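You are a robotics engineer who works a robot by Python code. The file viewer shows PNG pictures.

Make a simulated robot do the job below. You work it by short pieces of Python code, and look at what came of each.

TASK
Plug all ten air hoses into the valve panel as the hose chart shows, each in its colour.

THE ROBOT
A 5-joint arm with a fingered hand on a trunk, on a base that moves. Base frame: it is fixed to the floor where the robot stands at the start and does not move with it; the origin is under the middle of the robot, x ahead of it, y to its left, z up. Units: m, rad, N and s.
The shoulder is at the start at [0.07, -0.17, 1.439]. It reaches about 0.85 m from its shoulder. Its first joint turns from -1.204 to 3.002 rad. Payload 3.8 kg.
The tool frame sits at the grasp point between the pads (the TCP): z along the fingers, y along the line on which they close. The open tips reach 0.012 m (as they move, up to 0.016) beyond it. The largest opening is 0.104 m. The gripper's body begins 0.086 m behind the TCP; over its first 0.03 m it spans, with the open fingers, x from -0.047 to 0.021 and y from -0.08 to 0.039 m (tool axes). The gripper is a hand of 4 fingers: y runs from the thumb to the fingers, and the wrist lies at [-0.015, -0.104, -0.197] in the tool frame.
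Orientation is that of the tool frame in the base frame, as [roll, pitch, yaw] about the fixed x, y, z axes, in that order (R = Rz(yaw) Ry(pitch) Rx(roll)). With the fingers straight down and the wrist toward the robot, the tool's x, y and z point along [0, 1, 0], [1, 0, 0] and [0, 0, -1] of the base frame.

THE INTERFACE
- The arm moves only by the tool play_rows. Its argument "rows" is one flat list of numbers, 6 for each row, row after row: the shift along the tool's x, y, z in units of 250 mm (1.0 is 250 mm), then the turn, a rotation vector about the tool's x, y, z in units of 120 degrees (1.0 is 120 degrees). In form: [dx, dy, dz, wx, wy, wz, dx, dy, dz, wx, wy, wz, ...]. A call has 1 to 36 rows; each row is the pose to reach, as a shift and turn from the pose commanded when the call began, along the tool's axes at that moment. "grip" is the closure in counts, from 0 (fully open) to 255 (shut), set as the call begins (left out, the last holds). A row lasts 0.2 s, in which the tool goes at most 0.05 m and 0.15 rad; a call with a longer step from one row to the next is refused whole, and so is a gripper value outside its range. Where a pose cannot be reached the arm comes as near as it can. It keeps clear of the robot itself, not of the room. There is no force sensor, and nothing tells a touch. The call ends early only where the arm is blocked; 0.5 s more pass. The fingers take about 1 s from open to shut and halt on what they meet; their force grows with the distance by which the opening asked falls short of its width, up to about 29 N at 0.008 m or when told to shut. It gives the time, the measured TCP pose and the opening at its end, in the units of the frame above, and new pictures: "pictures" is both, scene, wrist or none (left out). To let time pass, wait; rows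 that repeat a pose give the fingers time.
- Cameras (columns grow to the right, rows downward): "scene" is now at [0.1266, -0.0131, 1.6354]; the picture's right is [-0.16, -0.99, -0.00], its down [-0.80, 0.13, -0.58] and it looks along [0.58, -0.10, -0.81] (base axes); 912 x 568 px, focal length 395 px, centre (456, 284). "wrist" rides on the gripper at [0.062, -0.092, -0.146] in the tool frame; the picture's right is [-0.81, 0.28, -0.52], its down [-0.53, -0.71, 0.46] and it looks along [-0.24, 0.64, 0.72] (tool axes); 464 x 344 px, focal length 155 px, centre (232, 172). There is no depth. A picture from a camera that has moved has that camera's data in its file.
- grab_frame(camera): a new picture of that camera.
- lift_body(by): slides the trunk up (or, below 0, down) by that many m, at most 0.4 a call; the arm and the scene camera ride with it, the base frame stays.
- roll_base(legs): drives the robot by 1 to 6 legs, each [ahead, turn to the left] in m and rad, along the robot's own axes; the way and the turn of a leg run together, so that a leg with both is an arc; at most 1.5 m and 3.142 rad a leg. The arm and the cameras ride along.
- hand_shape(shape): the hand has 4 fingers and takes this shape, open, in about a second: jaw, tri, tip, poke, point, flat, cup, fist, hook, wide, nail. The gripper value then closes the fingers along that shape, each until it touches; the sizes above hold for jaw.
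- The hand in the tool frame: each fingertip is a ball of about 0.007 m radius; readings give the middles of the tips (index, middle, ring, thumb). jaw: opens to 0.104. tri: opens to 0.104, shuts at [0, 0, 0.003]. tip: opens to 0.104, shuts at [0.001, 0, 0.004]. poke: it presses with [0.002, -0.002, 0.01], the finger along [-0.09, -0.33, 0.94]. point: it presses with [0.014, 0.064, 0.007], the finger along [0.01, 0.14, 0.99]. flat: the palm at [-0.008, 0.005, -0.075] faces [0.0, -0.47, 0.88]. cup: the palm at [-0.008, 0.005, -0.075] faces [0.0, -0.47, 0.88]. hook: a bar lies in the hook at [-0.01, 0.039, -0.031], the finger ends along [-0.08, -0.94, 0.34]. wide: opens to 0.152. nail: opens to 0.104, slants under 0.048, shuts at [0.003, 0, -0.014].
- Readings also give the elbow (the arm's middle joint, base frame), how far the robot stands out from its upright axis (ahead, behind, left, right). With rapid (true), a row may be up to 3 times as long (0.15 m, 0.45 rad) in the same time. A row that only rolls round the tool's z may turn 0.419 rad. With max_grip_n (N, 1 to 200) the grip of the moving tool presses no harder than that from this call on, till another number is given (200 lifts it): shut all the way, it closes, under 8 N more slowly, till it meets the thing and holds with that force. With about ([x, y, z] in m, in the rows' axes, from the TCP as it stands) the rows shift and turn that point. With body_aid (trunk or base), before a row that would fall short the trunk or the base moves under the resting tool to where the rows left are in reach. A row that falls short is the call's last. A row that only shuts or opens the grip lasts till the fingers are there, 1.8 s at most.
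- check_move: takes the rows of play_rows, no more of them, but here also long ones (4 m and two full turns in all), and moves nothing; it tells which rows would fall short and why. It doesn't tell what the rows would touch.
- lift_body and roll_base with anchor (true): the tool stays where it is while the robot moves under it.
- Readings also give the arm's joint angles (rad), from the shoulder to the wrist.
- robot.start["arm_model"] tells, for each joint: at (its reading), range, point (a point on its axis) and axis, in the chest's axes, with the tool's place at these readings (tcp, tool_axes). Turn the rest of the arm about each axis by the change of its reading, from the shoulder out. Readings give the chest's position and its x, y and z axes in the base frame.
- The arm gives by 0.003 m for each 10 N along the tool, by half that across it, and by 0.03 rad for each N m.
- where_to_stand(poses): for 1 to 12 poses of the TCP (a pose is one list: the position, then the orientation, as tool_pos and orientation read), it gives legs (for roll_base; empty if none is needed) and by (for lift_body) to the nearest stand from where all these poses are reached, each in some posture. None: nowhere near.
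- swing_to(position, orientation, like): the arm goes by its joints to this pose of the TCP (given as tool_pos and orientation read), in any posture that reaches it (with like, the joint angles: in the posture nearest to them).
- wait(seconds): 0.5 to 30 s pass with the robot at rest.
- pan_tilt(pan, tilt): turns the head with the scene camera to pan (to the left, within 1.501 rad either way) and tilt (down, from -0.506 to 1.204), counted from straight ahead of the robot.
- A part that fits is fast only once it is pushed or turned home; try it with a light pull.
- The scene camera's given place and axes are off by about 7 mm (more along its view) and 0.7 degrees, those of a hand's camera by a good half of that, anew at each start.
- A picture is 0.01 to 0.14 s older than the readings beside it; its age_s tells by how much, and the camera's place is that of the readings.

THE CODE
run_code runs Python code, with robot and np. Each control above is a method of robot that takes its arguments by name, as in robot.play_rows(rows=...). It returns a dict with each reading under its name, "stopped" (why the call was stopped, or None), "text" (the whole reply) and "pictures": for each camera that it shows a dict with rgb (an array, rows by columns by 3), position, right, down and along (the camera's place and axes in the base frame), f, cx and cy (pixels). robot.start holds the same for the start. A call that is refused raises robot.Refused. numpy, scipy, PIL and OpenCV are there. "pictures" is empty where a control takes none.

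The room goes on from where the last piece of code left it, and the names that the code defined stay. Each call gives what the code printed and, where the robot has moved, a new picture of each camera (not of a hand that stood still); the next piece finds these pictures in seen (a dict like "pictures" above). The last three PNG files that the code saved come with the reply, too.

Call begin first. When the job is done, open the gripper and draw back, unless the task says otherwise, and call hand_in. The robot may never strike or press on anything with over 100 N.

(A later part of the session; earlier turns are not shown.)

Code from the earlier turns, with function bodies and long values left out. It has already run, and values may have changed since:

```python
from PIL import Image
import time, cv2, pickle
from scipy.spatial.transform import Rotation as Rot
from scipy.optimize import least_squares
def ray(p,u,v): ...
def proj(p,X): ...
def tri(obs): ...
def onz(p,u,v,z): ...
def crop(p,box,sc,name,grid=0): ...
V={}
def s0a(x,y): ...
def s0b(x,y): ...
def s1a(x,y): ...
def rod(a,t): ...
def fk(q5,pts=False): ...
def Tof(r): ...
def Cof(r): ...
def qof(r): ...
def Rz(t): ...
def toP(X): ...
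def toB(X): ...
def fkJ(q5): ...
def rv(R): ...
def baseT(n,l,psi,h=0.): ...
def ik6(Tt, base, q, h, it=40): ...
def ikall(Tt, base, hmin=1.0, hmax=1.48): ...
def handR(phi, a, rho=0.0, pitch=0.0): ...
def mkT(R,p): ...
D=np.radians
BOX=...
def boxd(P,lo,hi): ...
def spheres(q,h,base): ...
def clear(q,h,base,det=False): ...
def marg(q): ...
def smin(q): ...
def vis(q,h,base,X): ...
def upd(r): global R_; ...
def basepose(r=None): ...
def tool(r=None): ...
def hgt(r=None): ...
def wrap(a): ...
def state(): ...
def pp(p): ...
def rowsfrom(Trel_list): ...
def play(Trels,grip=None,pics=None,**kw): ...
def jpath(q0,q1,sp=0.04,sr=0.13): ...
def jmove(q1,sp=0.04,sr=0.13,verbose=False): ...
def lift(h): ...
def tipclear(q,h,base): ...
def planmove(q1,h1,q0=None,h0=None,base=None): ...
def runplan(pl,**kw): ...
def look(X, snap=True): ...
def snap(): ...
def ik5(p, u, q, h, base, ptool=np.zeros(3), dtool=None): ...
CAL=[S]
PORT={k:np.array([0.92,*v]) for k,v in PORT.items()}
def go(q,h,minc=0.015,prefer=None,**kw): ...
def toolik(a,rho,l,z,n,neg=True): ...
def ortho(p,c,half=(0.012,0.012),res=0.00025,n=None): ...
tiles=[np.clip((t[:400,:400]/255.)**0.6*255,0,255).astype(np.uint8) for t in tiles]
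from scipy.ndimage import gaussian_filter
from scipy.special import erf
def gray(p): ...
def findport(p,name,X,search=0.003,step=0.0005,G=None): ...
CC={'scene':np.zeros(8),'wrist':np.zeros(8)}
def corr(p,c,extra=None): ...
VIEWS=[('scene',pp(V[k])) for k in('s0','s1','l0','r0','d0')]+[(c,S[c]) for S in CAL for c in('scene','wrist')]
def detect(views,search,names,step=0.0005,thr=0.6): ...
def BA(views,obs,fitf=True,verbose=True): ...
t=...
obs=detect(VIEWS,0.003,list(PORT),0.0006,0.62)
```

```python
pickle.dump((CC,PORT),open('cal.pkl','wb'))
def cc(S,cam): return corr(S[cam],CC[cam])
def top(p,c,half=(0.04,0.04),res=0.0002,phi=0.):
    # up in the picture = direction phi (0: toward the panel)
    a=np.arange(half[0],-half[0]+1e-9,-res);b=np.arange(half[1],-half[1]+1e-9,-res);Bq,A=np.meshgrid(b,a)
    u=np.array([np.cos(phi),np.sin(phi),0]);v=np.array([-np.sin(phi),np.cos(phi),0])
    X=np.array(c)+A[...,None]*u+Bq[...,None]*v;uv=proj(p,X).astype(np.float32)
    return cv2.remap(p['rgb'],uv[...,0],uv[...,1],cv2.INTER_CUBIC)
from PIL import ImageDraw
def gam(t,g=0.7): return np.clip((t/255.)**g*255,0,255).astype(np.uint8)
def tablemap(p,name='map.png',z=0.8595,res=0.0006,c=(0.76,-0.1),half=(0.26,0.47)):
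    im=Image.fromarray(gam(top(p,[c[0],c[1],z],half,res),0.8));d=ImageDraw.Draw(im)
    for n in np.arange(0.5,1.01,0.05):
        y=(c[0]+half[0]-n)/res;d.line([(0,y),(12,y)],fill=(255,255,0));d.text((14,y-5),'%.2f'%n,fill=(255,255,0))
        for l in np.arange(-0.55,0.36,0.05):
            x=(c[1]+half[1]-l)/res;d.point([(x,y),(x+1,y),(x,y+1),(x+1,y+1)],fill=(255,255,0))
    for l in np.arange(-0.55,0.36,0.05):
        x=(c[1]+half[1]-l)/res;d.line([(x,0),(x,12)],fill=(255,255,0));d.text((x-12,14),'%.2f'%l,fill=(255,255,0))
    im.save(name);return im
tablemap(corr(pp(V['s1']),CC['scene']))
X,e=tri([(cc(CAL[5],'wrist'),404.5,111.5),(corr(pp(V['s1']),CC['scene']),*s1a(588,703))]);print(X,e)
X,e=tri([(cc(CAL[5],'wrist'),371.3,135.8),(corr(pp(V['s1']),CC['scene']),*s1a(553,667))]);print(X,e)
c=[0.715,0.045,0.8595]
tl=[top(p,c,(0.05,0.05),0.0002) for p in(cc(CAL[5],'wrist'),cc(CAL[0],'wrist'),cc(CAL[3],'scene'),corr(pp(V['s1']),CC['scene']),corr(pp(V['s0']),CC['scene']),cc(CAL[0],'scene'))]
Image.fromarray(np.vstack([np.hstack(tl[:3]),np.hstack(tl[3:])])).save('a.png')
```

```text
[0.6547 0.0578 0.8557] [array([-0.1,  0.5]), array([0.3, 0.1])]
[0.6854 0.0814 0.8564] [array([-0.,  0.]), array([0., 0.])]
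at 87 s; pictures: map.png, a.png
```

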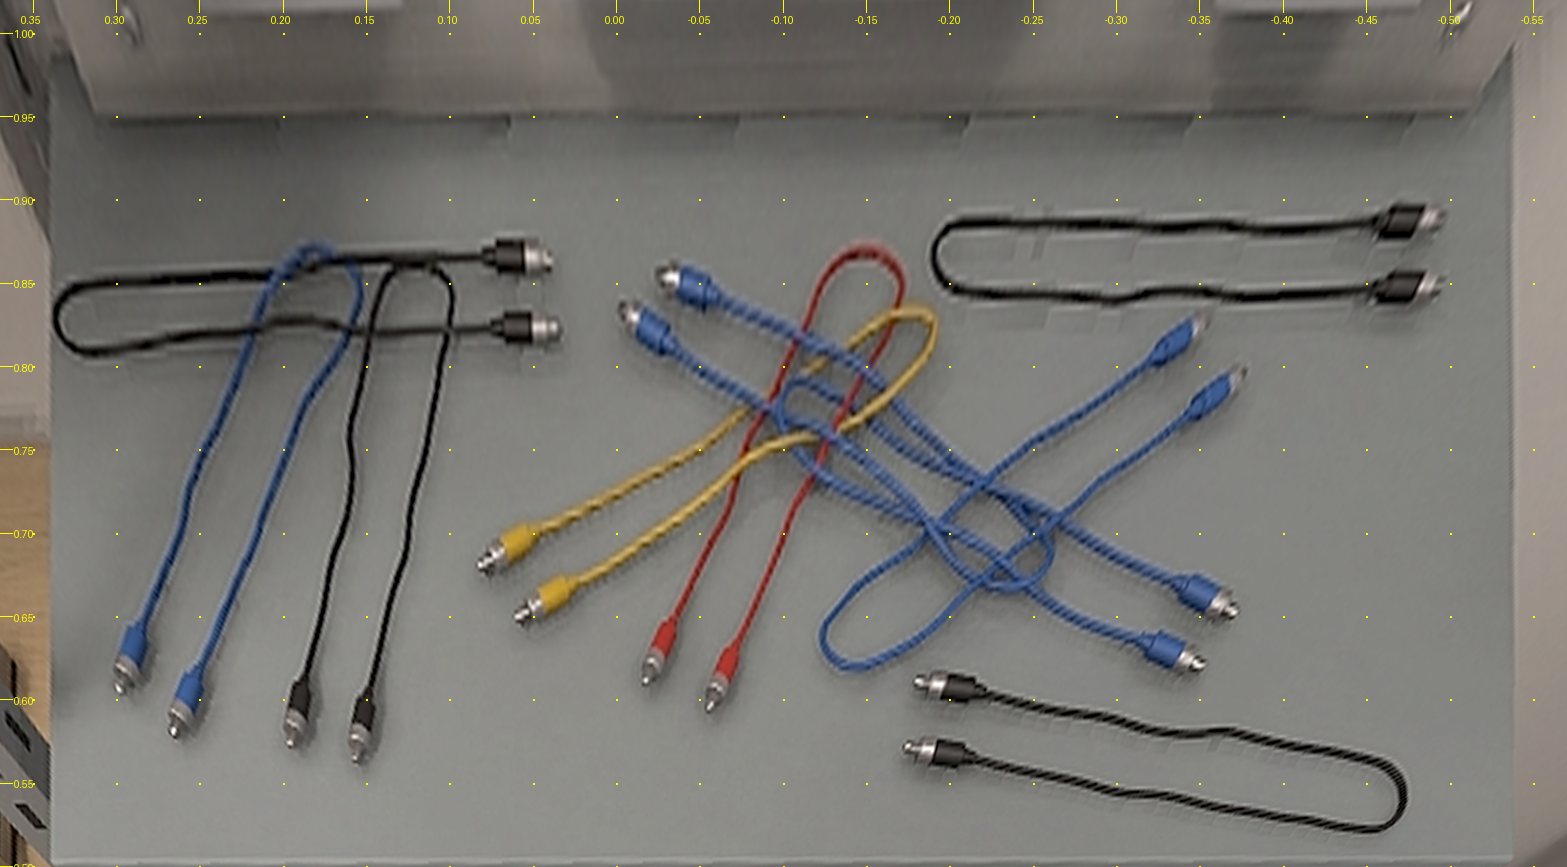

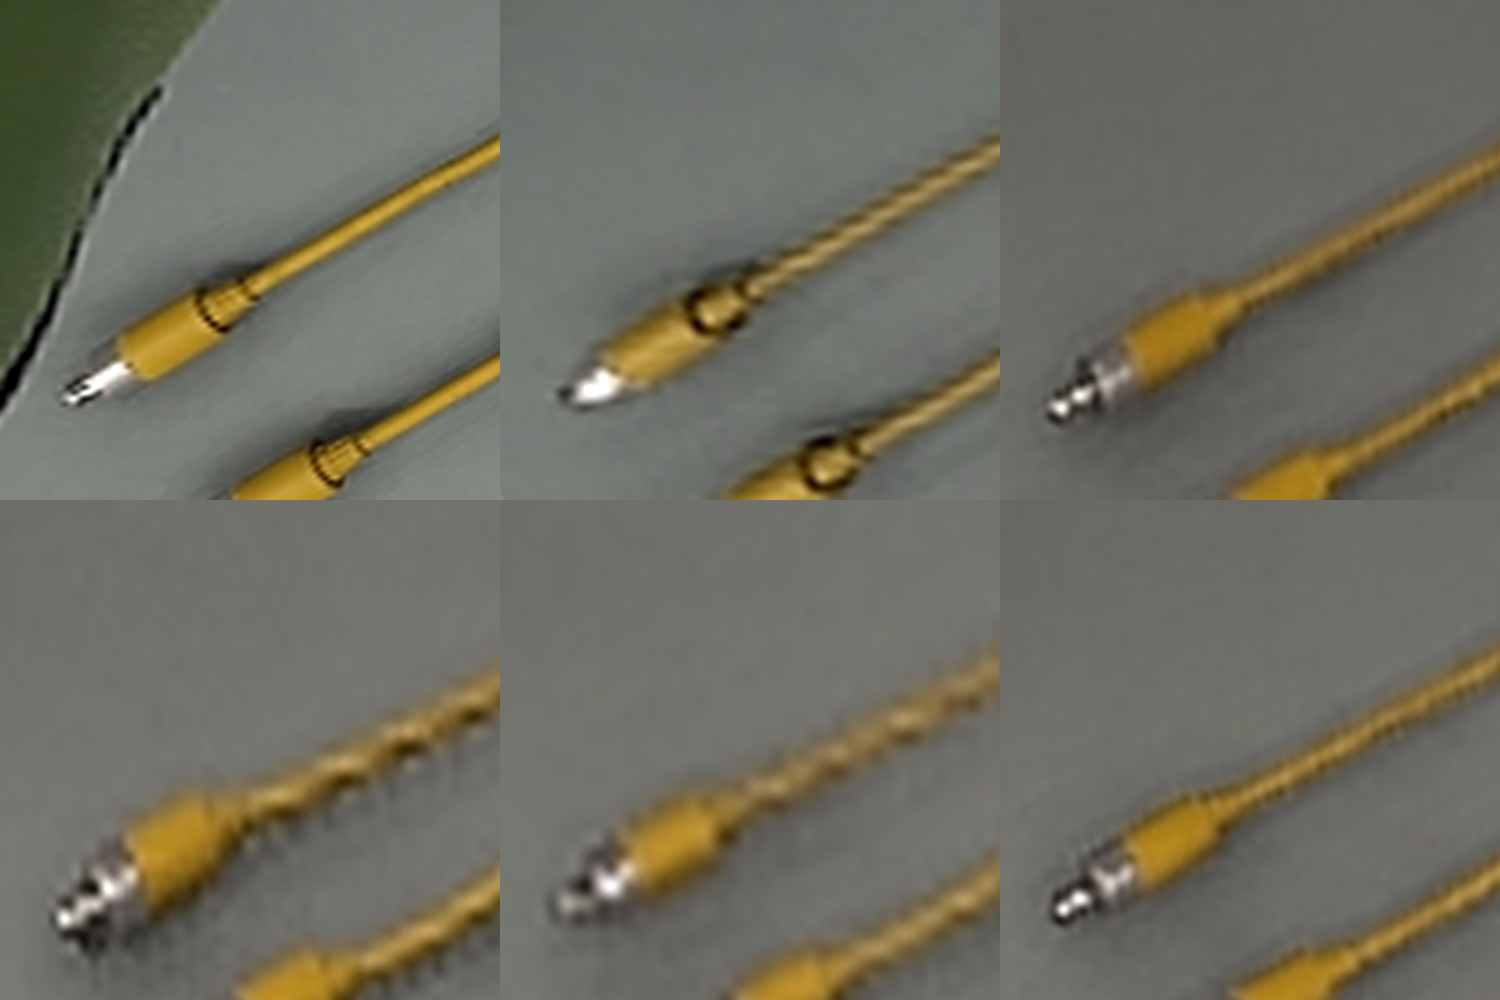

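```python
ZT=0.850;ZP=0.856
BOX['table']=([0.513,-0.552,0.80],[1.01,0.35,ZT]);BOX['plate']=([0.967,-0.525,ZT],[1.05,0.32,1.45])
BOX['valve']=([0.915,-0.245,0.915],[0.98,0.043,1.075]);BOX['lcyl']=([0.915,0.113,0.905],[0.98,0.27,1.19]);BOX['rcyl']=([0.916,-0.47,0.905],[0.98,-0.315,1.21])
def ruler(t,res,step=0.005):
    im=Image.fromarray(t);d=ImageDraw.Draw(im);H,W=t.shape[:2]
    for k in range(-20,21):
        y=H/2-k*step/res;x=W/2-k*step/res
        if 0<=y<H: d.line([(0,y),(6,y)],fill=(255,255,0));d.text((8,y-5),'%d'%round(k*step*1e3),fill=(255,255,0)) if k%2==0 else None
        if 0<=x<W: d.line([(x,0),(x,6)],fill=(255,255,0));d.text((x-5,8),'%d'%round(k*step*1e3),fill=(255,255,0)) if k%2==0 else None
    d.line([(W/2-4,H/2),(W/2+4,H/2)],fill=(255,0,255));d.line([(W/2,H/2-4),(W/2,H/2+4)],fill=(255,0,255))
    for y in range(0,H,12): d.point([(W/2,y)],fill=(255,0,255))
    return np.array(im)
tl=[ruler(top(p,c,(0.035,0.018),0.0001,D(ph)),0.0001) for p,c,ph in[(cc(CAL[5],'wrist'),[0.666,0.037,ZP],120),(cc(CAL[0],'scene'),[0.666,0.037,ZP],120),(cc(CAL[3],'scene'),[0.666,0.037,ZP],120),(cc(CAL[0],'wrist'),[0.788,-0.36,ZP],-52),(cc(CAL[2],'wrist'),[0.85,-0.475,ZP],-88)]]
Image.fromarray(np.hstack(tl)).save('a.png')
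AT=D(38);DT=np.array([np.cos(AT),0,np.sin(AT)]);G0=np.array([0.0005,-0.001,0.0037])
def pickT(p,phi,a=None,rho=0.):
    R=handR(phi,AT if a is None else a,rho);return mkT(R,np.array(p)-R@G0)
def insT(port,rho,back=0.017):
    R=handR(0,AT,rho);return mkT(R,PORT[port]-[back,0,0]-R@G0)
def vis2(q,h,base,X):
    a,i,v=vis(q,h,base,X);P=X+np.linspace(0.1,0.6,30)[:,None]*v
    return -20 if boxd(P,*BOX['shelf']).min()<0.01 else a
def insopts(port,b,rhos=range(55,111,5)):
    out=[]
    for rho in rhos:
        for q,h in ikall(insT(port,D(rho),0.025),b,1.08,1.45):
            if q[4]<0 and q[1]>1.2 and marg(q)>0.12 and smin(q)>0.06:
                c=clear(q,h,b)
                if c>0.008: out.append(dict(rho=rho,q=q,h=h,c=c,vis=vis2(q,h,b,PORT[port]),m=marg(q),s=smin(q)))
    return out
def pickopts(p,phi,b,a=None,hmin=1.08):
    return [dict(q=q,h=h,c=clear(q,h,b),m=marg(q),s=smin(q)) for q,h in ikall(pickT(p,phi,a),b,hmin,1.45) if marg(q)>0.1 and clear(q,h,b)>0.005 and smin(q)>0.035]
def fmt(o): return ' '.join('%s=%s'%(k,np.round(v,3 if k!='q' else 2)) for k,v in o.items())
def stands(picks,port,nbs=(0.14,0.22),lbs=np.arange(-0.3,0.56,0.05),pss=range(-10,51,10),top_=8):
    res=[]
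    for nb in nbs:
        for lb in lbs:
            for ps in pss:
                b=(nb,lb,D(ps));P=[pickopts(p,D(ph),b) for p,ph in picks]
                if not all(P): continue
                I=[o for o in insopts(port,b,range(60,101,10)) if o['vis']>2] if port else [dict(vis=5,m=.3,s=.1)]
                if not I: continue
                P=[max(x,key=lambda o:o['s']) for x in P];o=max(I,key=lambda o:min(o['vis'],8)/8+min(o['m'],.3)/.3+o['s']*5)
                sc=min(o['vis'],8)/8+min([o['m']]+[x['m'] for x in P]+[.3])/.3+10*min([o['s']]+[x['s'] for x in P])+0.15*len(I)+2*nb
                res.append((sc,b,P,o,len(I)))
    res.sort(key=lambda r:-r[0])
    for sc,b,P,o,n in res[:top_]: print('%.2f n %.2f l %.2f psi %.0f |'%(sc,b[0],b[1],np.degrees(b[2])),' | '.join(fmt(x) for x in P),'|| ',n,fmt(o))
    return res
res=stands([([0.607,-0.206,ZP+.001],80)],'PB')
```

```text
3.76 n 0.22 l -0.05 psi 20 | q=[-0.81  0.8   2.02 -0.27  1.61] h=1.339 c=0.035 m=0.342 s=0.057 ||  5 rho=80 q=[-0.76  1.77  1.19  0.71 -1.84] h=1.181 c=0.038 vis=9.822 m=0.388 s=0.087
3.72 n 0.22 l -0.00 psi 20 | q=[-0.81  0.82  1.8  -0.05  1.62] h=1.376 c=0.035 m=0.346 s=0.068 ||  4 rho=80 q=[-0.77  1.77  0.99  0.91 -1.84] h=1.154 c=0.038 vis=9.657 m=0.387 s=0.073
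3.31 n 0.22 l 0.05 psi 20 | q=[-0.8   0.85  1.6   0.13  1.65] h=1.397 c=0.035 m=0.353 s=0.078 ||  2 rho=70 q=[-0.87  1.81  0.85  0.92 -1.92] h=1.161 c=0.038 vis=8.914 m=0.28 s=0.063
3.29 n 0.22 l -0.10 psi 20 | q=[-0.8   0.85  2.3  -0.57  1.65] h=1.271 c=0.035 m=0.209 s=0.04 ||  5 rho=80 q=[-0.75  1.8   1.37  0.54 -1.81] h=1.189 c=0.038 vis=9.695 m=0.398 s=0.094
3.24 n 0.14 l -0.10 psi 30 | q=[-0.67  0.76  1.88 -0.32  1.68] h=1.358 c=0.035 m=0.482 s=0.036 ||  4 rho=90 q=[-0.64  1.72  0.94  0.94 -1.66] h=1.112 c=0.032 vis=9.992 m=0.515 s=0.066
3.08 n 0.22 l -0.00 psi 10 | q=[-0.82  1.16  2.15 -0.29  1.85] h=1.27 c=0.035 m=0.328 s=0.071 ||  1 rho=60 q=[-0.91  2.14  1.21  0.54 -1.83] h=1.16 c=0.038 vis=7.756 m=0.245 s=0.079
3.01 n 0.22 l 0.05 psi 10 | q=[-0.83  1.14  1.93 -0.08  1.82] h=1.307 c=0.035 m=0.32 s=0.085 ||  1 rho=60 q=[-0.91  2.11  1.01  0.74 -1.86] h=1.13 c=0.038 vis=9.705 m=0.238 s=0.063
2.75 n 0.14 l -0.05 psi 30 | q=[-0.67  0.75  1.65 -0.1   1.68] h=1.399 c=0.035 m=0.482 s=0.047 ||  2 rho=70 q=[-0.88  1.79  0.88  0.78 -1.81] h=1.177 c=0.038 vis=6.407 m=0.271 s=0.068
at 87 s; pictures: a.png
```

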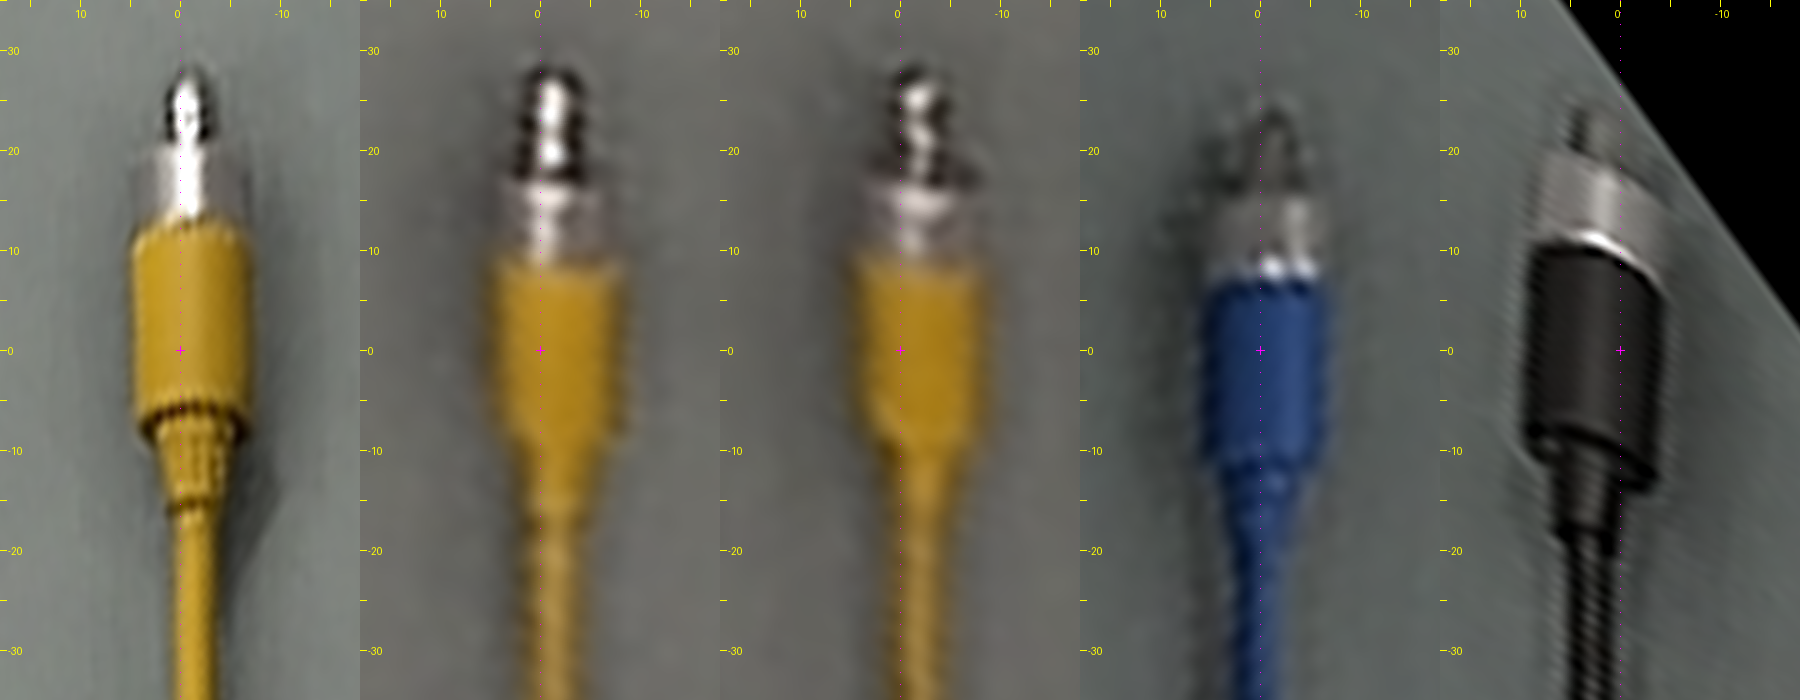

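```python
QH=np.array([-0.95,1.35,2.15,-0.55,1.2]);HH=1.43
print(fk(QH)[:3,3]+[0,0,HH])
def sweepclear(b0,legs):
    b=np.array(b0,float);q=qof(R_);h=hgt();c=[]
    for d,t in legs:
        for k in range(12):
            b[2]+=t/24;b[0]+=d/12*np.cos(b[2]);b[1]+=d/12*np.sin(b[2]);b[2]+=t/24
            c.append(min(clear(q,h,tuple(b)),tipclear(q,h,tuple(b))))
    return min(c)
def goto(n,l,psi,minc=0.04):
    b=basepose();d=np.array([n-b[0],l-b[1]]);L=np.linalg.norm(d);psi=D(psi)
    if L<0.012: opts=[[[0,psi-b[2]]]]
    else:
        a=np.arctan2(d[1],d[0]);opts=[[[0,wrap(aa)-b[2]],[s*L,0],[0,psi-wrap(aa)]] for aa,s in((a,1),(a+np.pi,-1))]
    opts=[(sum(abs(x[1]) for x in o),o) for o in opts if sweepclear(b,o)>minc]
    if not opts: print('no clear drive');return False
    legs=[[float(x),float(y)] for x,y in min(opts)[1] if abs(x)>0.004 or abs(y)>0.008]
    if legs: upd(robot.roll_base(legs=legs))
    state();return not R_['stopped']
def retreat(d=0.06,up=0.0):
    T=tool();q,e=ik5(T[:3,3]+[-d,0,up],T[:3,:3]@DT,qof(R_),hgt(),basepose(),dtool=DT);print(q,e)
    if marg(q)>0.03 and e<1e-3: return jmove(q)
lift(1.3)
print(go(QH,HH));state()
goto(0.21,-0.03,20)
look([0.7,-0.2,0.87])
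```

```text
[ 0.2965 -0.3576  0.9733]
True
t=97 base n 0.195 l 0.200 psi 16.3 h 1.428 q [-0.948  1.353  2.15  -0.55   1.208] tcp [ 0.5819 -0.06    0.9724] w 0.0106 out [0.343, 0.272, 0.309, 0.575]
t=107 base n 0.205 l -0.036 psi 17.8 h 1.430 q [-0.948  1.356  2.147 -0.546  1.208] tcp [ 0.5988 -0.2877  0.9737] w 0.0106 out [0.344, 0.272, 0.309, 0.575]
at 109 s; pictures: scene, wrist
```

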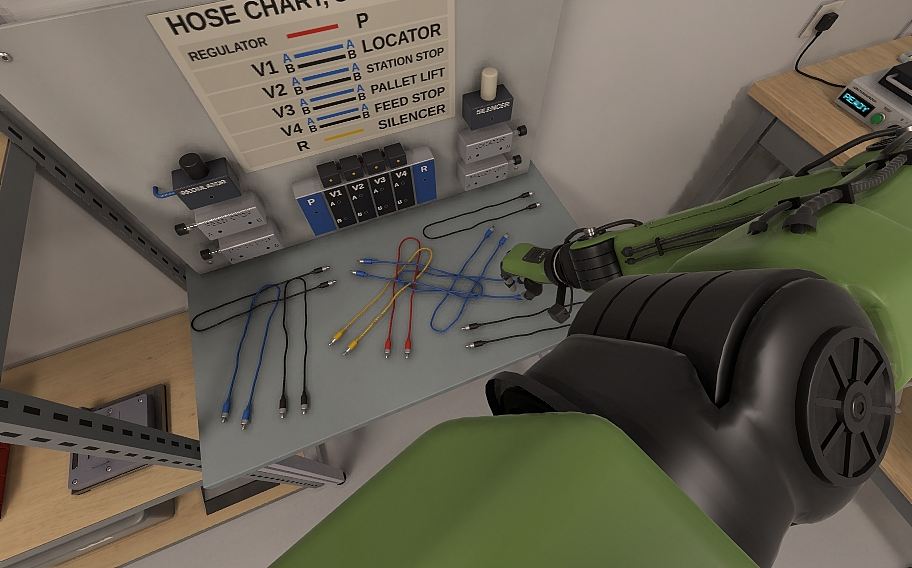

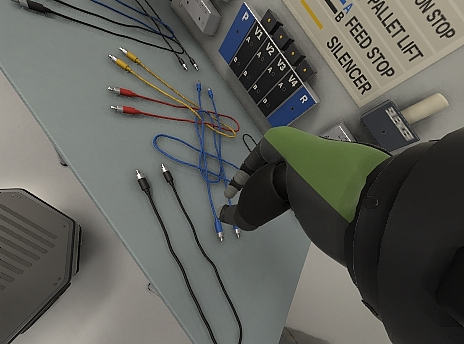

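```python
USED=set()
def reg(S,cam,search=0.0024,verbose=True,names=None):
    p=S[cam];pc=corr(p,CC[cam]);G=gaussian_filter(gray(p),0.5);ob=[]
    for k in (names or PORT):
        if k in USED: continue
        f=findport(pc,k,PORT[k],search,0.0008,G)
        if f and f['score']>(0.62 if k[0]=='V' else 0.75) and np.abs(f['off']).max()<search+0.001: ob.append((k,f))
    if not ob:
        if verbose: print(cam,'no ports')
        return pc
    X=np.array([PORT[k] for k,f in ob]);uv=np.array([f['uv'] for k,f in ob])
    s=least_squares(lambda e:np.r_[((proj(corr(p,CC[cam],e),X)-uv)/0.1).ravel(),e/[.0007,.0007,.0007,.0012,.0012,.0012]],np.zeros(6),x_scale=1e-3,loss='soft_l1',f_scale=1.5)
    p2=corr(p,CC[cam],s.x);e=proj(p2,X)-uv
    if verbose: print(cam,[k for k,f in ob],'raw off mm',np.round(np.median([f['off'] for k,f in ob],0)*1e3,2),'pose',np.round(s.x*1e3,1),'rms %.2f'%np.sqrt((e**2).mean()))
    return p2
S=snap();ps=reg(S,'scene');pw=reg(S,'wrist')
def plugview(cams,c,phi,name='a.png',half=(0.035,0.02),res=0.000125):
    tl=[]
    for p in cams:
        t=Image.fromarray(ruler(gam(top(p,[c[0],c[1],c[2] if len(c)>2 else ZP],half,res,D(phi))),res));d=ImageDraw.Draw(t);W,H=t.size
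        for s0,s1,r in[(-.0095,.0095,.006),(.0095,.0175,.0055),(.0175,.0275,.0027)]:
            d.rectangle([W/2-r/res,H/2-s1/res,W/2+r/res,H/2-s0/res],outline=(0,255,0))
        tl.append(np.array(t))
    im=np.hstack(tl)
    if name: Image.fromarray(im).save(name)
    return im
im=np.hstack([plugview([ps,pw],(0.607,-0.206),80,None),plugview([ps,pw],(0.568,-0.2),80,None)]);Image.fromarray(im).save('a.png')
```

```text
scene ['REG', 'SIL', 'P', 'R', 'FA', 'FB', 'SA', 'SB', 'LA', 'LB', 'PA', 'PB', 'V1A', 'V1B', 'V2A', 'V2B', 'V3A', 'V3B', 'V4A', 'V4B'] raw off mm [0.03 0.57] pose [ 0.2  0.3  0.2  0.1  0.1 -0.5] rms 0.09
wrist ['P', 'R', 'SB', 'V1A', 'V1B', 'V2A', 'V2B', 'V3A', 'V3B', 'V4A', 'V4B'] raw off mm [ 0.46 -0.94] pose [ 0.5  0.2 -0.2  1.3 -0.6  2.4] rms 0.09
at 109 s; pictures: a.png
```

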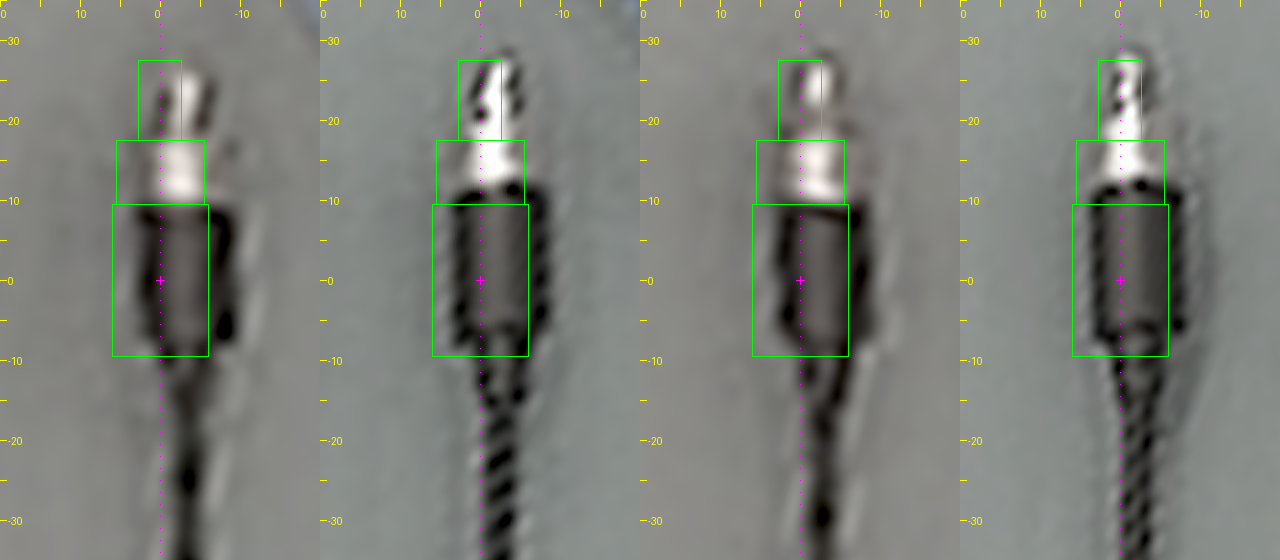

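```python
def adj(c,phi,along,left):
    return np.array([c[0],c[1],ZP])+1e-3*(along*np.array([np.cos(D(phi)),np.sin(D(phi)),0])+left*np.array([-np.sin(D(phi)),np.cos(D(phi)),0]))
def udir(phi): return np.array([np.cos(D(phi)),np.sin(D(phi)),0])
def cpath(dp,du=None,pt=None,d=None,step=0.01,astep=0.08,N=None):
    # shift tool point pt by dp (panel frame) and turn tool direction d by du, roll free, trunk fixed
    pt=G0 if pt is None else pt;d=DT if d is None else d
    q=qof(R_);b=basepose();h=hgt();T=baseT(*b,h)@fk(q);p0=T[:3,:3]@pt+T[:3,3];u0=T[:3,:3]@d
    du=np.zeros(3) if du is None else np.array(du);dp=np.array(dp,float)
    N=N or max(1,int(np.ceil(max(np.linalg.norm(dp)/step,np.linalg.norm(du)/astep))));Ti=np.linalg.inv(fk(q));rel=[];qs=[]
    for i in range(1,N+1):
        u=u0+du*i/N;u/=np.linalg.norm(u);q,e=ik5(p0+dp*i/N,u,q,h,b,pt,d)
        assert e<1e-4 and marg(q)>0.026,('ik',e,q)
        rel.append(Ti@fk(q));qs.append(q)
    return rel,qs
def cmove(dp,du=None,pt=None,d=None,step=0.01,grip=None,hold=0,**kw):
    rel,qs=cpath(dp,du,pt,d,step);return play(rel+[rel[-1]]*hold,grip=grip,**kw)
def gpt(pt=None):
    T=tool();return T[:3,:3]@(G0 if pt is None else pt)+T[:3,3]
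def cto(p,u=None,pt=None,d=None,**kw):
    T=tool();return cmove(np.array(p)-gpt(pt),None if u is None else np.array(u)-T[:3,:3]@(DT if d is None else d),pt,d,**kw)
def tips():
    T=tool();F=np.array(R_['fingertips'])[[0,3]];return F@T[:3,:3].T+T[:3,3]
def rep():
    T=tool();u=T[:3,:3]@DT;F=np.array(R_['fingertips'])[[0,3]]
    print('G',gpt(),'phi %.1f pitch %.1f ytilt %.1f'%(np.degrees(np.arctan2(u[1],u[0])),np.degrees(np.arcsin(u[2])),np.degrees(np.arcsin(T[2,1]))),'h %.3f w %.4f'%(hgt(),R_['width']),'tips',F.ravel(),'tipz',tips()[:,2])
PC=adj((0.607,-0.206),80,1,-2.7);PH=81
o=pickopts(PC+[0,0,0.0015],D(PH),basepose());print([fmt(x) for x in o]);o=o[0]
play([np.eye(4)],grip=180)
qh,e=ik5(PC+[0,0,0.03],udir(PH),o['q'],o['h'],basepose(),G0,DT)
print(go(qh,o['h']));state();rep()
look(PC+[0.1,0,0.05]);S=snap();ps=reg(S,'scene');pw=reg(S,'wrist')
plugview([ps,pw],PC,PH)
u,v=proj(ps,gpt());crop(ps,(u-60,v-70,u+80,v+40),7,'b.png')
```

```text
['q=[-0.81  0.98  2.07 -0.3   1.75] h=1.305 c=0.036 m=0.346 s=0.062']
True
t=114 base n 0.204 l -0.037 psi 17.8 h 1.305 q [-0.897  1.323  2.147 -0.346  2.147] tcp [ 0.6114 -0.21    0.889 ] w 0.0291 out [0.377, 0.272, 0.309, 0.573]
G [ 0.6104 -0.2071  0.8866] phi 81.1 pitch -0.2 ytilt -10.1 h 1.305 w 0.0291 tips [-0.0006  0.0226  0.0041 -0.0003 -0.0231  0.0031] tipz [0.8815 0.8905]
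scene ['SIL', 'P', 'R', 'FA', 'FB', 'SA', 'SB', 'LA', 'LB', 'PA', 'PB', 'V1A', 'V1B', 'V2A', 'V2B', 'V3A', 'V3B', 'V4A', 'V4B'] raw off mm [-0.08  0.43] pose [ 0.2  0.1  0.1 -0.2 -0.2 -0.3] rms 0.08
wrist ['P', 'FA', 'FB', 'SA', 'SB', 'PA', 'PB', 'V1A', 'V2B', 'V3B', 'V4B'] raw off mm [ 0.96 -0.21] pose [ 2.  -0.2  0.5 -0.  -4.   0.6] rms 0.08
at 115 s; pictures: scene, wrist, a.png, b.png
```

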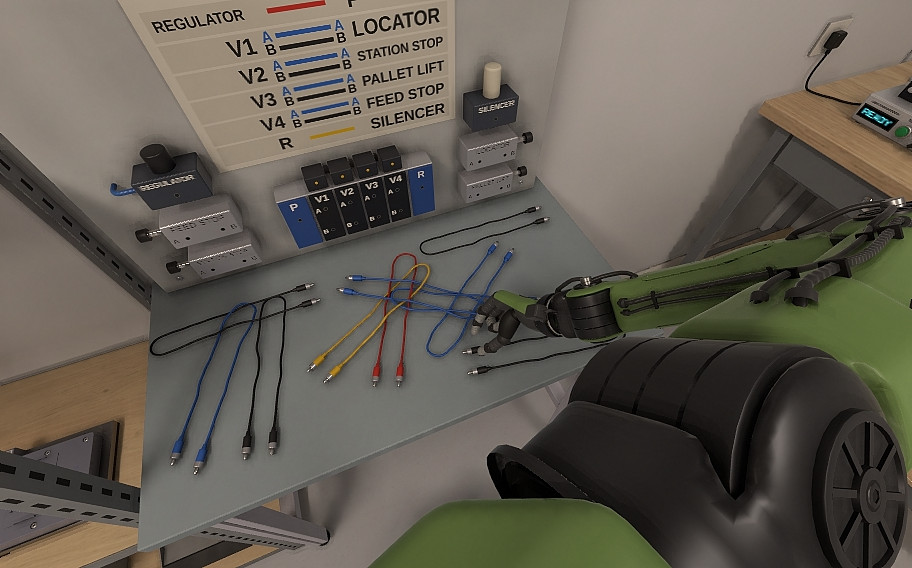

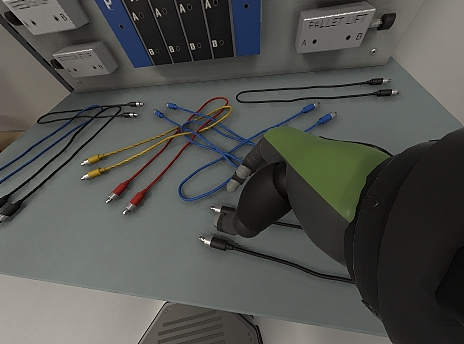

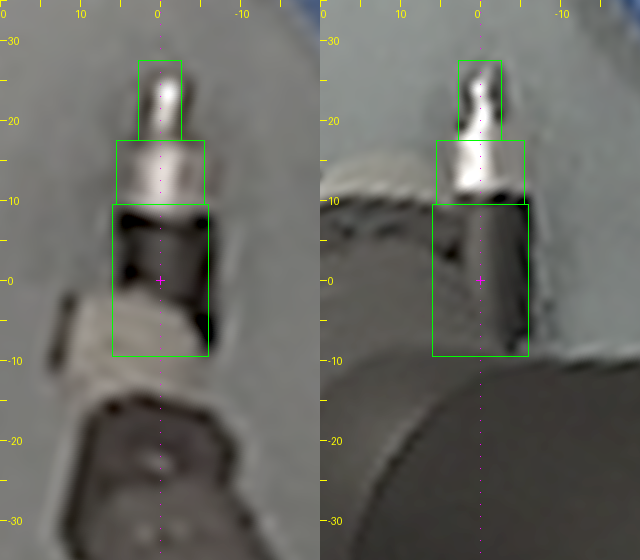

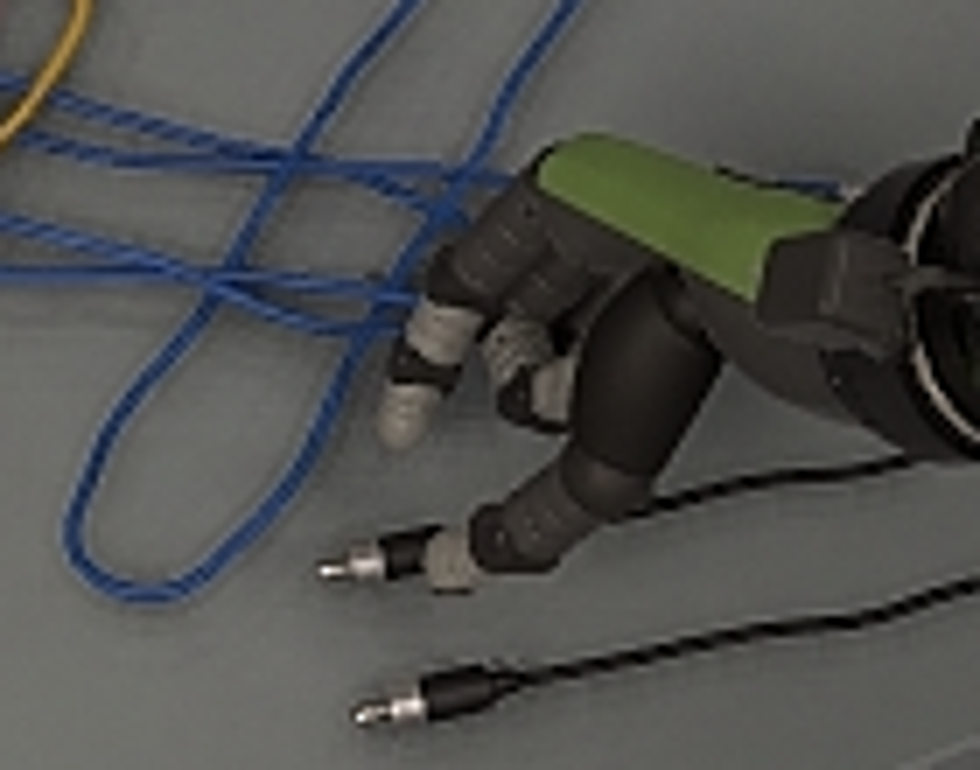

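```python
SN=[S]
_snap=snap
def snap():
    S=_snap();SN.append(S);return S
lift(o['h']+0.03);play([np.eye(4)],grip=195);jmove(o['q']);rep()
def lb(d): upd(robot.lift_body(by=float(d)))
lb(PC[2]+0.008-gpt()[2]);rep()
e=PC-gpt();print(e);cmove([e[0],e[1],0]);rep()
for k in range(4):
    lb(-0.002);rep()
S=snap();u,v=proj(cc(S,'scene'),gpt());crop(S['scene'],(u-50,v-50,u+60,v+30),8,'b.png');crop(S['wrist'],(190,150,290,240),8,'a.png')
```

```text
G [ 0.6079 -0.2062  0.8862] phi 80.8 pitch 0.2 ytilt -0.1 h 1.334 w 0.0260 tips [ 0.0008  0.0188  0.0044 -0.0003 -0.0203  0.0029] tipz [0.8858 0.8864]
G [ 0.61   -0.2076  0.865 ] phi 80.8 pitch 0.2 ytilt 0.0 h 1.314 w 0.0260 tips [ 0.0008  0.0188  0.0044 -0.0003 -0.0203  0.0029] tipz [0.8646 0.8651]
[-0.0002  0.0022 -0.009 ]
G [ 0.6077 -0.2064  0.8636] phi 80.8 pitch 0.1 ytilt 0.5 h 1.314 w 0.0260 tips [ 0.0008  0.0188  0.0044 -0.0003 -0.0203  0.0029] tipz [0.8634 0.8636]
G [ 0.6101 -0.2064  0.8613] phi 80.8 pitch 0.3 ytilt 0.5 h 1.312 w 0.0260 tips [ 0.0008  0.0188  0.0044 -0.0003 -0.0203  0.0029] tipz [0.8611 0.8613]
G [ 0.6076 -0.2061  0.8607] phi 80.6 pitch 0.2 ytilt 0.6 h 1.312 w 0.0260 tips [ 0.0008  0.0188  0.0044 -0.0003 -0.0203  0.0029] tipz [0.8605 0.8606]
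G [ 0.6088 -0.2053  0.8583] phi 80.8 pitch 0.3 ytilt 0.5 h 1.309 w 0.0263 tips [ 0.0008  0.0188  0.0044  0.0006 -0.0199  0.0024] tipz [0.8581 0.8592]
G [ 0.6092 -0.2047  0.858 ] phi 81.0 pitch 0.3 ytilt 0.3 h 1.304 w 0.0259 tips [ 0.0004  0.0169  0.0037  0.0021 -0.0197  0.0032] tipz [0.858  0.8593]
at 122 s; pictures: scene, wrist, b.png, a.png
```

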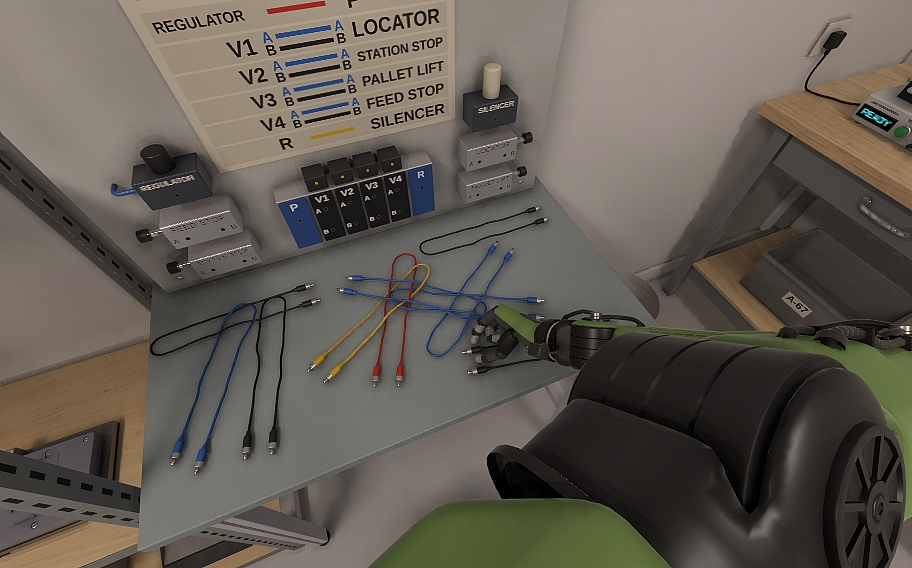

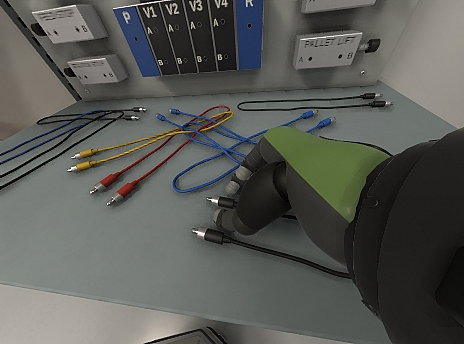

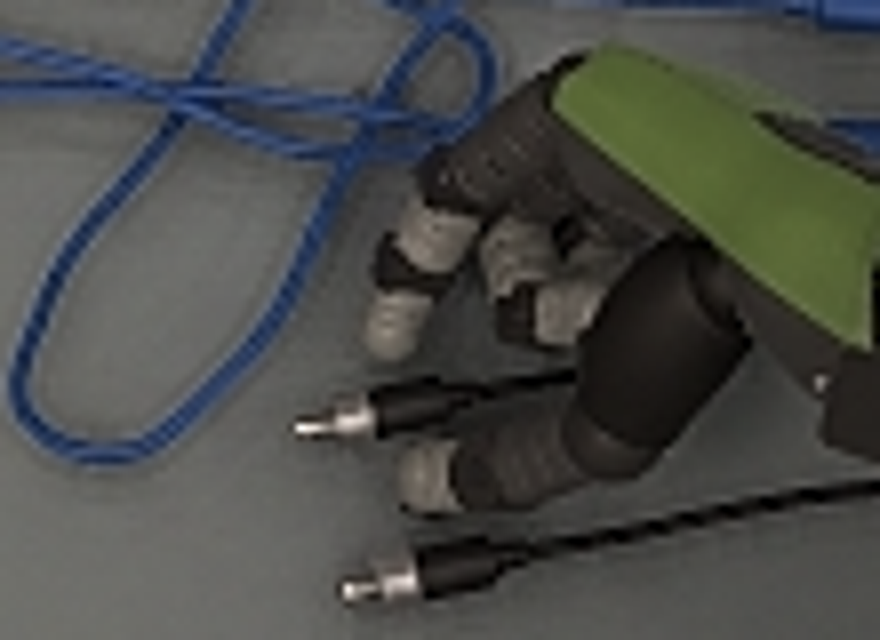

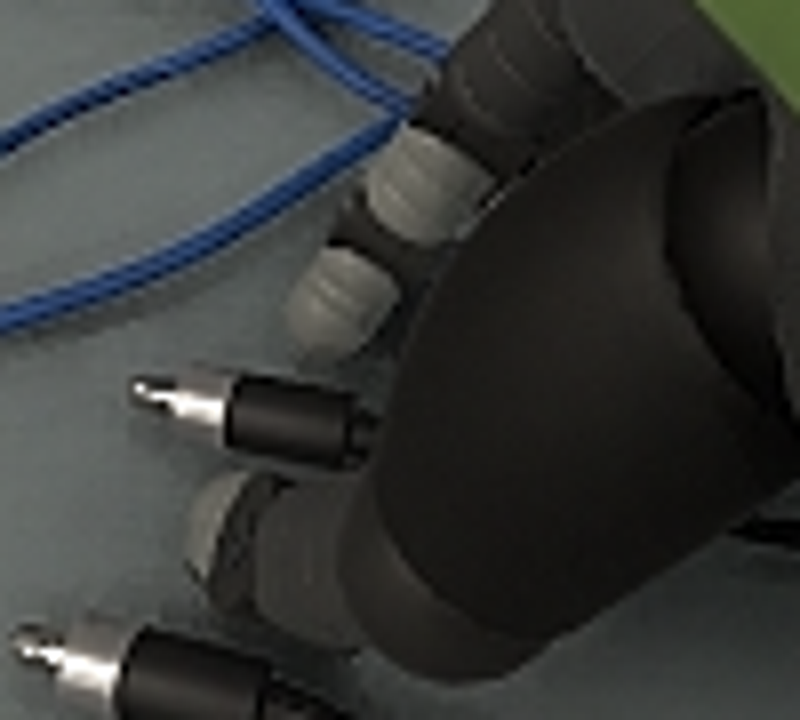

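```python
def hview(S,name='a.png',sc=8):
    u,v=proj(cc(S,'scene'),S['T'][:3,3]);a=crop(gam(S['scene']['rgb'],0.8),(u-45,v-40,u+45,v+35),sc,None);b=crop(gam(S['wrist']['rgb'],0.8),(185,160,275,235),sc,None)
    im=np.hstack([np.array(a),np.array(b)])
    if name: Image.fromarray(im).save(name)
    return im
lb(0.001);rep()
play([np.eye(4)],grip=255,max_grip_n=6);rep()
S=snap();i1=hview(S,None)
play([np.eye(4)]*3,grip=255,max_grip_n=20);rep()
lb(0.03);rep()
S=snap();i2=hview(S,None)
Image.fromarray(np.vstack([i1,i2])).save('a.png')
```

```text
G [ 0.6089 -0.2058  0.8596] phi 80.9 pitch 0.3 ytilt 0.4 h 1.304 w 0.0227 tips [-0.0005  0.0187  0.0036  0.0011 -0.0188  0.0031] tipz [0.8592 0.8603]
G [ 0.6089 -0.2036  0.8598] phi 80.9 pitch 0.3 ytilt 0.5 h 1.304 w 0.0057 tips [ 0.0016  0.0114  0.0048  0.0015 -0.0136  0.0038] tipz [0.8597 0.8602]
G [ 0.6091 -0.2031  0.8596] phi 80.9 pitch 0.4 ytilt 0.6 h 1.304 w 0.0018 tips [ 0.0008  0.0077  0.0044  0.0023 -0.0113  0.0032] tipz [0.8593 0.861 ]
G [ 0.6083 -0.2044  0.8856] phi 80.8 pitch 0.2 ytilt 0.3 h 1.335 w 0.0000 tips [ 0.0022  0.0024  0.0034  0.0009 -0.0078  0.0016] tipz [0.8869 0.8875]
at 125 s; pictures: scene, wrist, a.png
```

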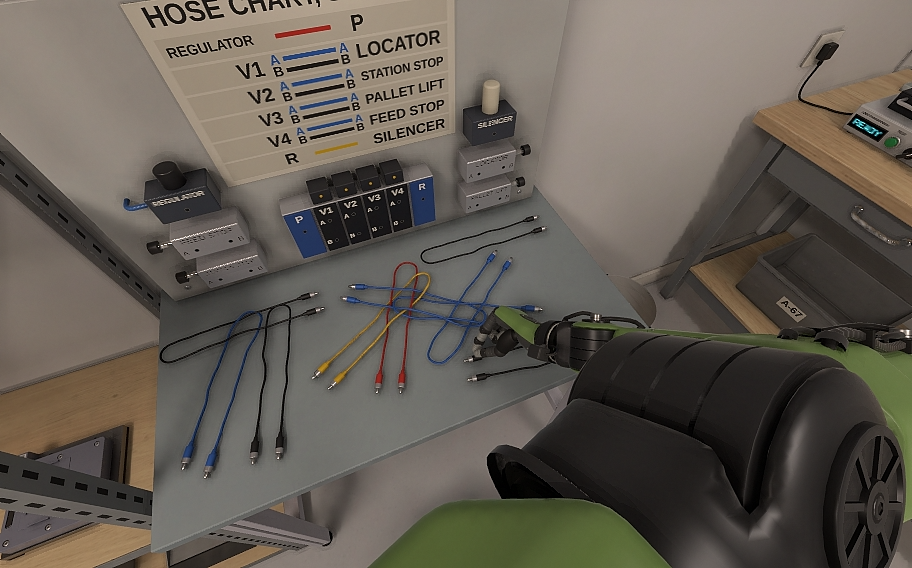

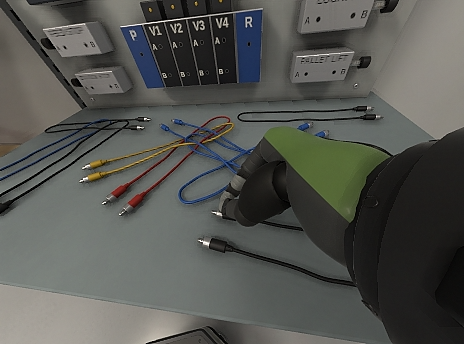

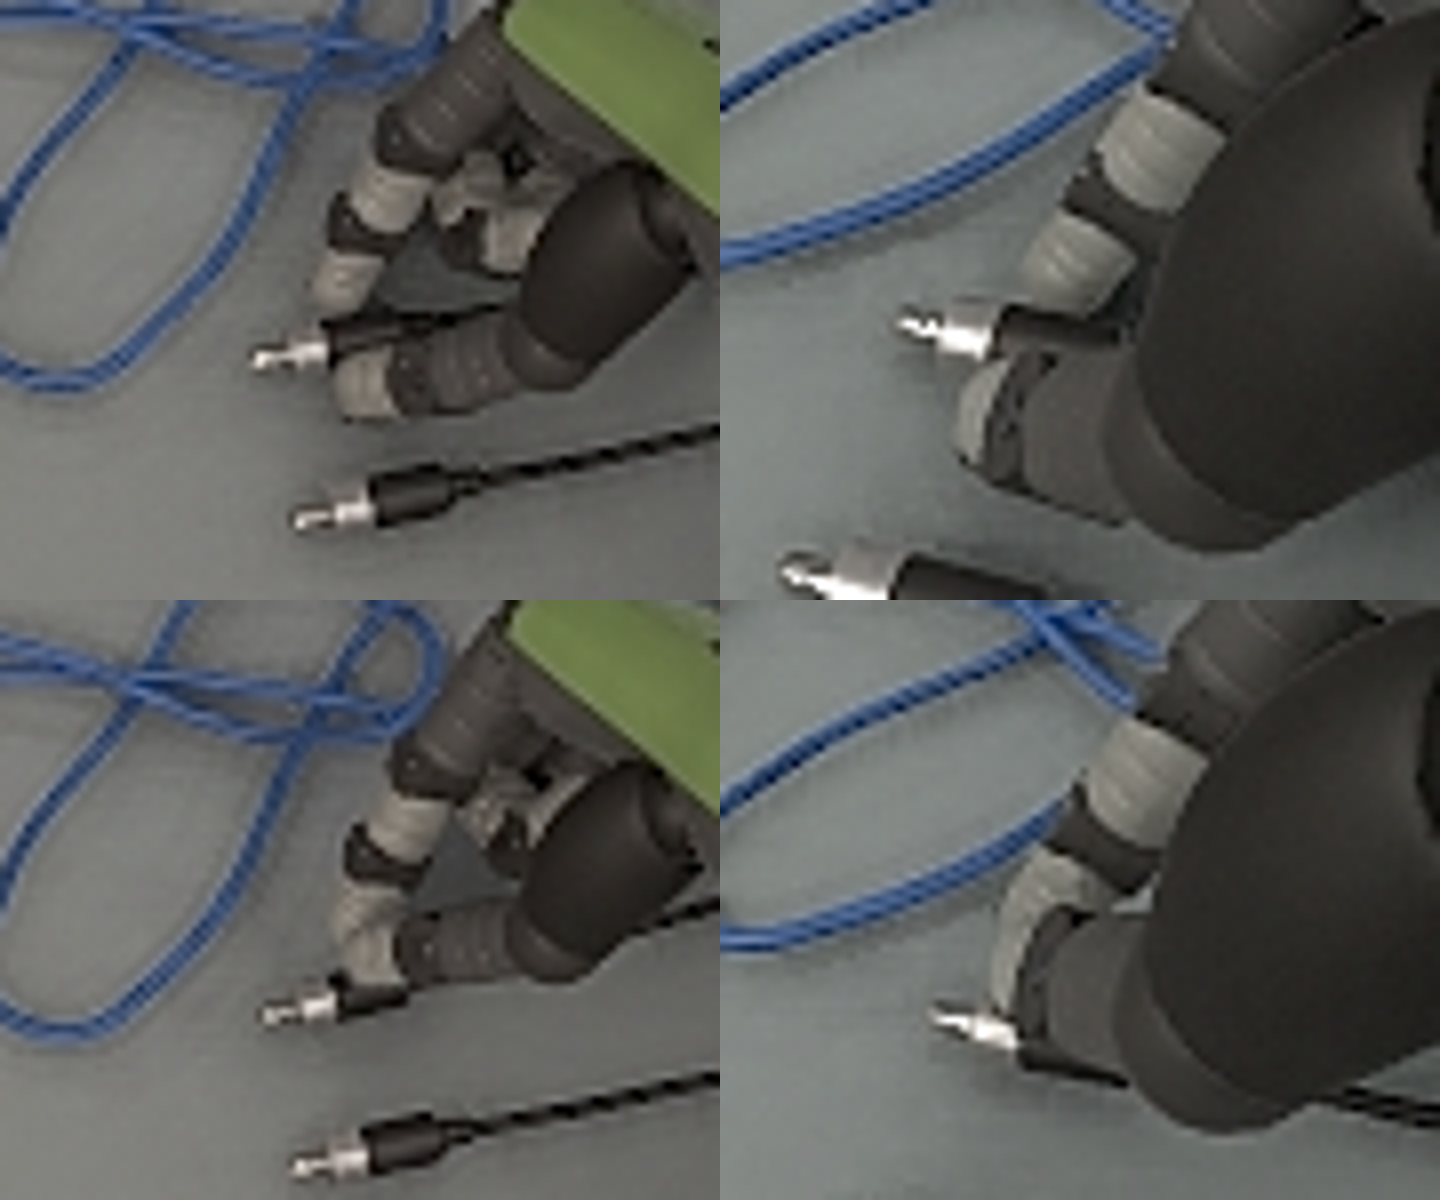

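```python
play([np.eye(4)],grip=200);lb(0.08)
b=basepose();h=hgt();B=baseT(*b,h);C=np.array([0.13,-0.02,0.2])
rng=np.random.default_rng(0);best=[]
for k in range(40000):
    q=np.array([rng.uniform(-0.9,0.9),rng.uniform(0.6,2.0),rng.uniform(1.6,2.4),rng.uniform(-0.8,1.8),rng.uniform(-2.5,2.8)])
    T=fk(q);v=C-T[:3,3];L=np.linalg.norm(v)
    if L<0.33 and T[0,3]>0.3 and T[2,3]<0.15:
        vt=T[:3,:3].T@v/L;best.append((L,vt,q,T[:3,3]))
print(len(best))
for want in ([1,0,0],[0.7,0,0.7],[0,0,1]):
    bb=sorted(best,key=lambda x:-x[1]@np.array(want)+2*x[0])[:3]
    for x in bb: print(want,round(x[0],3),x[1],x[2],x[3])
```

```text
1471
[1, 0, 0] 0.212 [0.9739 0.1709 0.1493] [0.6098 1.8034 2.2831 0.665  2.4903] [ 0.3023 -0.1259  0.1381]
[1, 0, 0] 0.238 [0.9914 0.0929 0.0919] [0.4674 1.9007 2.2618 0.7226 2.5535] [ 0.315  -0.1319  0.1012]
[1, 0, 0] 0.235 [ 0.978   0.2028 -0.0489] [0.564  1.9537 2.261  0.6676 2.3701] [ 0.3206 -0.1363  0.1254]
[0.7, 0, 0.7] 0.228 [0.8391 0.0174 0.5437] [0.3527 0.7987 2.3836 0.4438 2.1149] [ 0.3269 -0.1069  0.126 ]
[0.7, 0, 0.7] 0.23 [0.744  0.1948 0.6392] [0.4656 0.7445 2.241  0.6944 1.9784] [ 0.3241 -0.1263  0.1363]
[0.7, 0, 0.7] 0.234 [0.556  0.0923 0.826 ] [0.4452 1.1986 2.1594 0.894  2.7878] [ 0.3042 -0.1549  0.1203]
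[0, 0, 1] 0.249 [-0.2411 -0.0534  0.969 ] [ 0.2226  1.3325  2.1826  1.0605 -2.1052] [ 0.3061 -0.161   0.0958]
[0, 0, 1] 0.261 [-0.1629 -0.1021  0.9813] [ 0.063   1.2633  2.2319  1.0119 -2.283 ] [ 0.3043 -0.1525  0.0586]
[0, 0, 1] 0.249 [-0.131  -0.2578  0.9573] [ 0.1719  1.3581  2.2458  0.9018 -2.3507] [ 0.3131 -0.1428  0.0852]
at 128 s; pictures: scene, wrist
```

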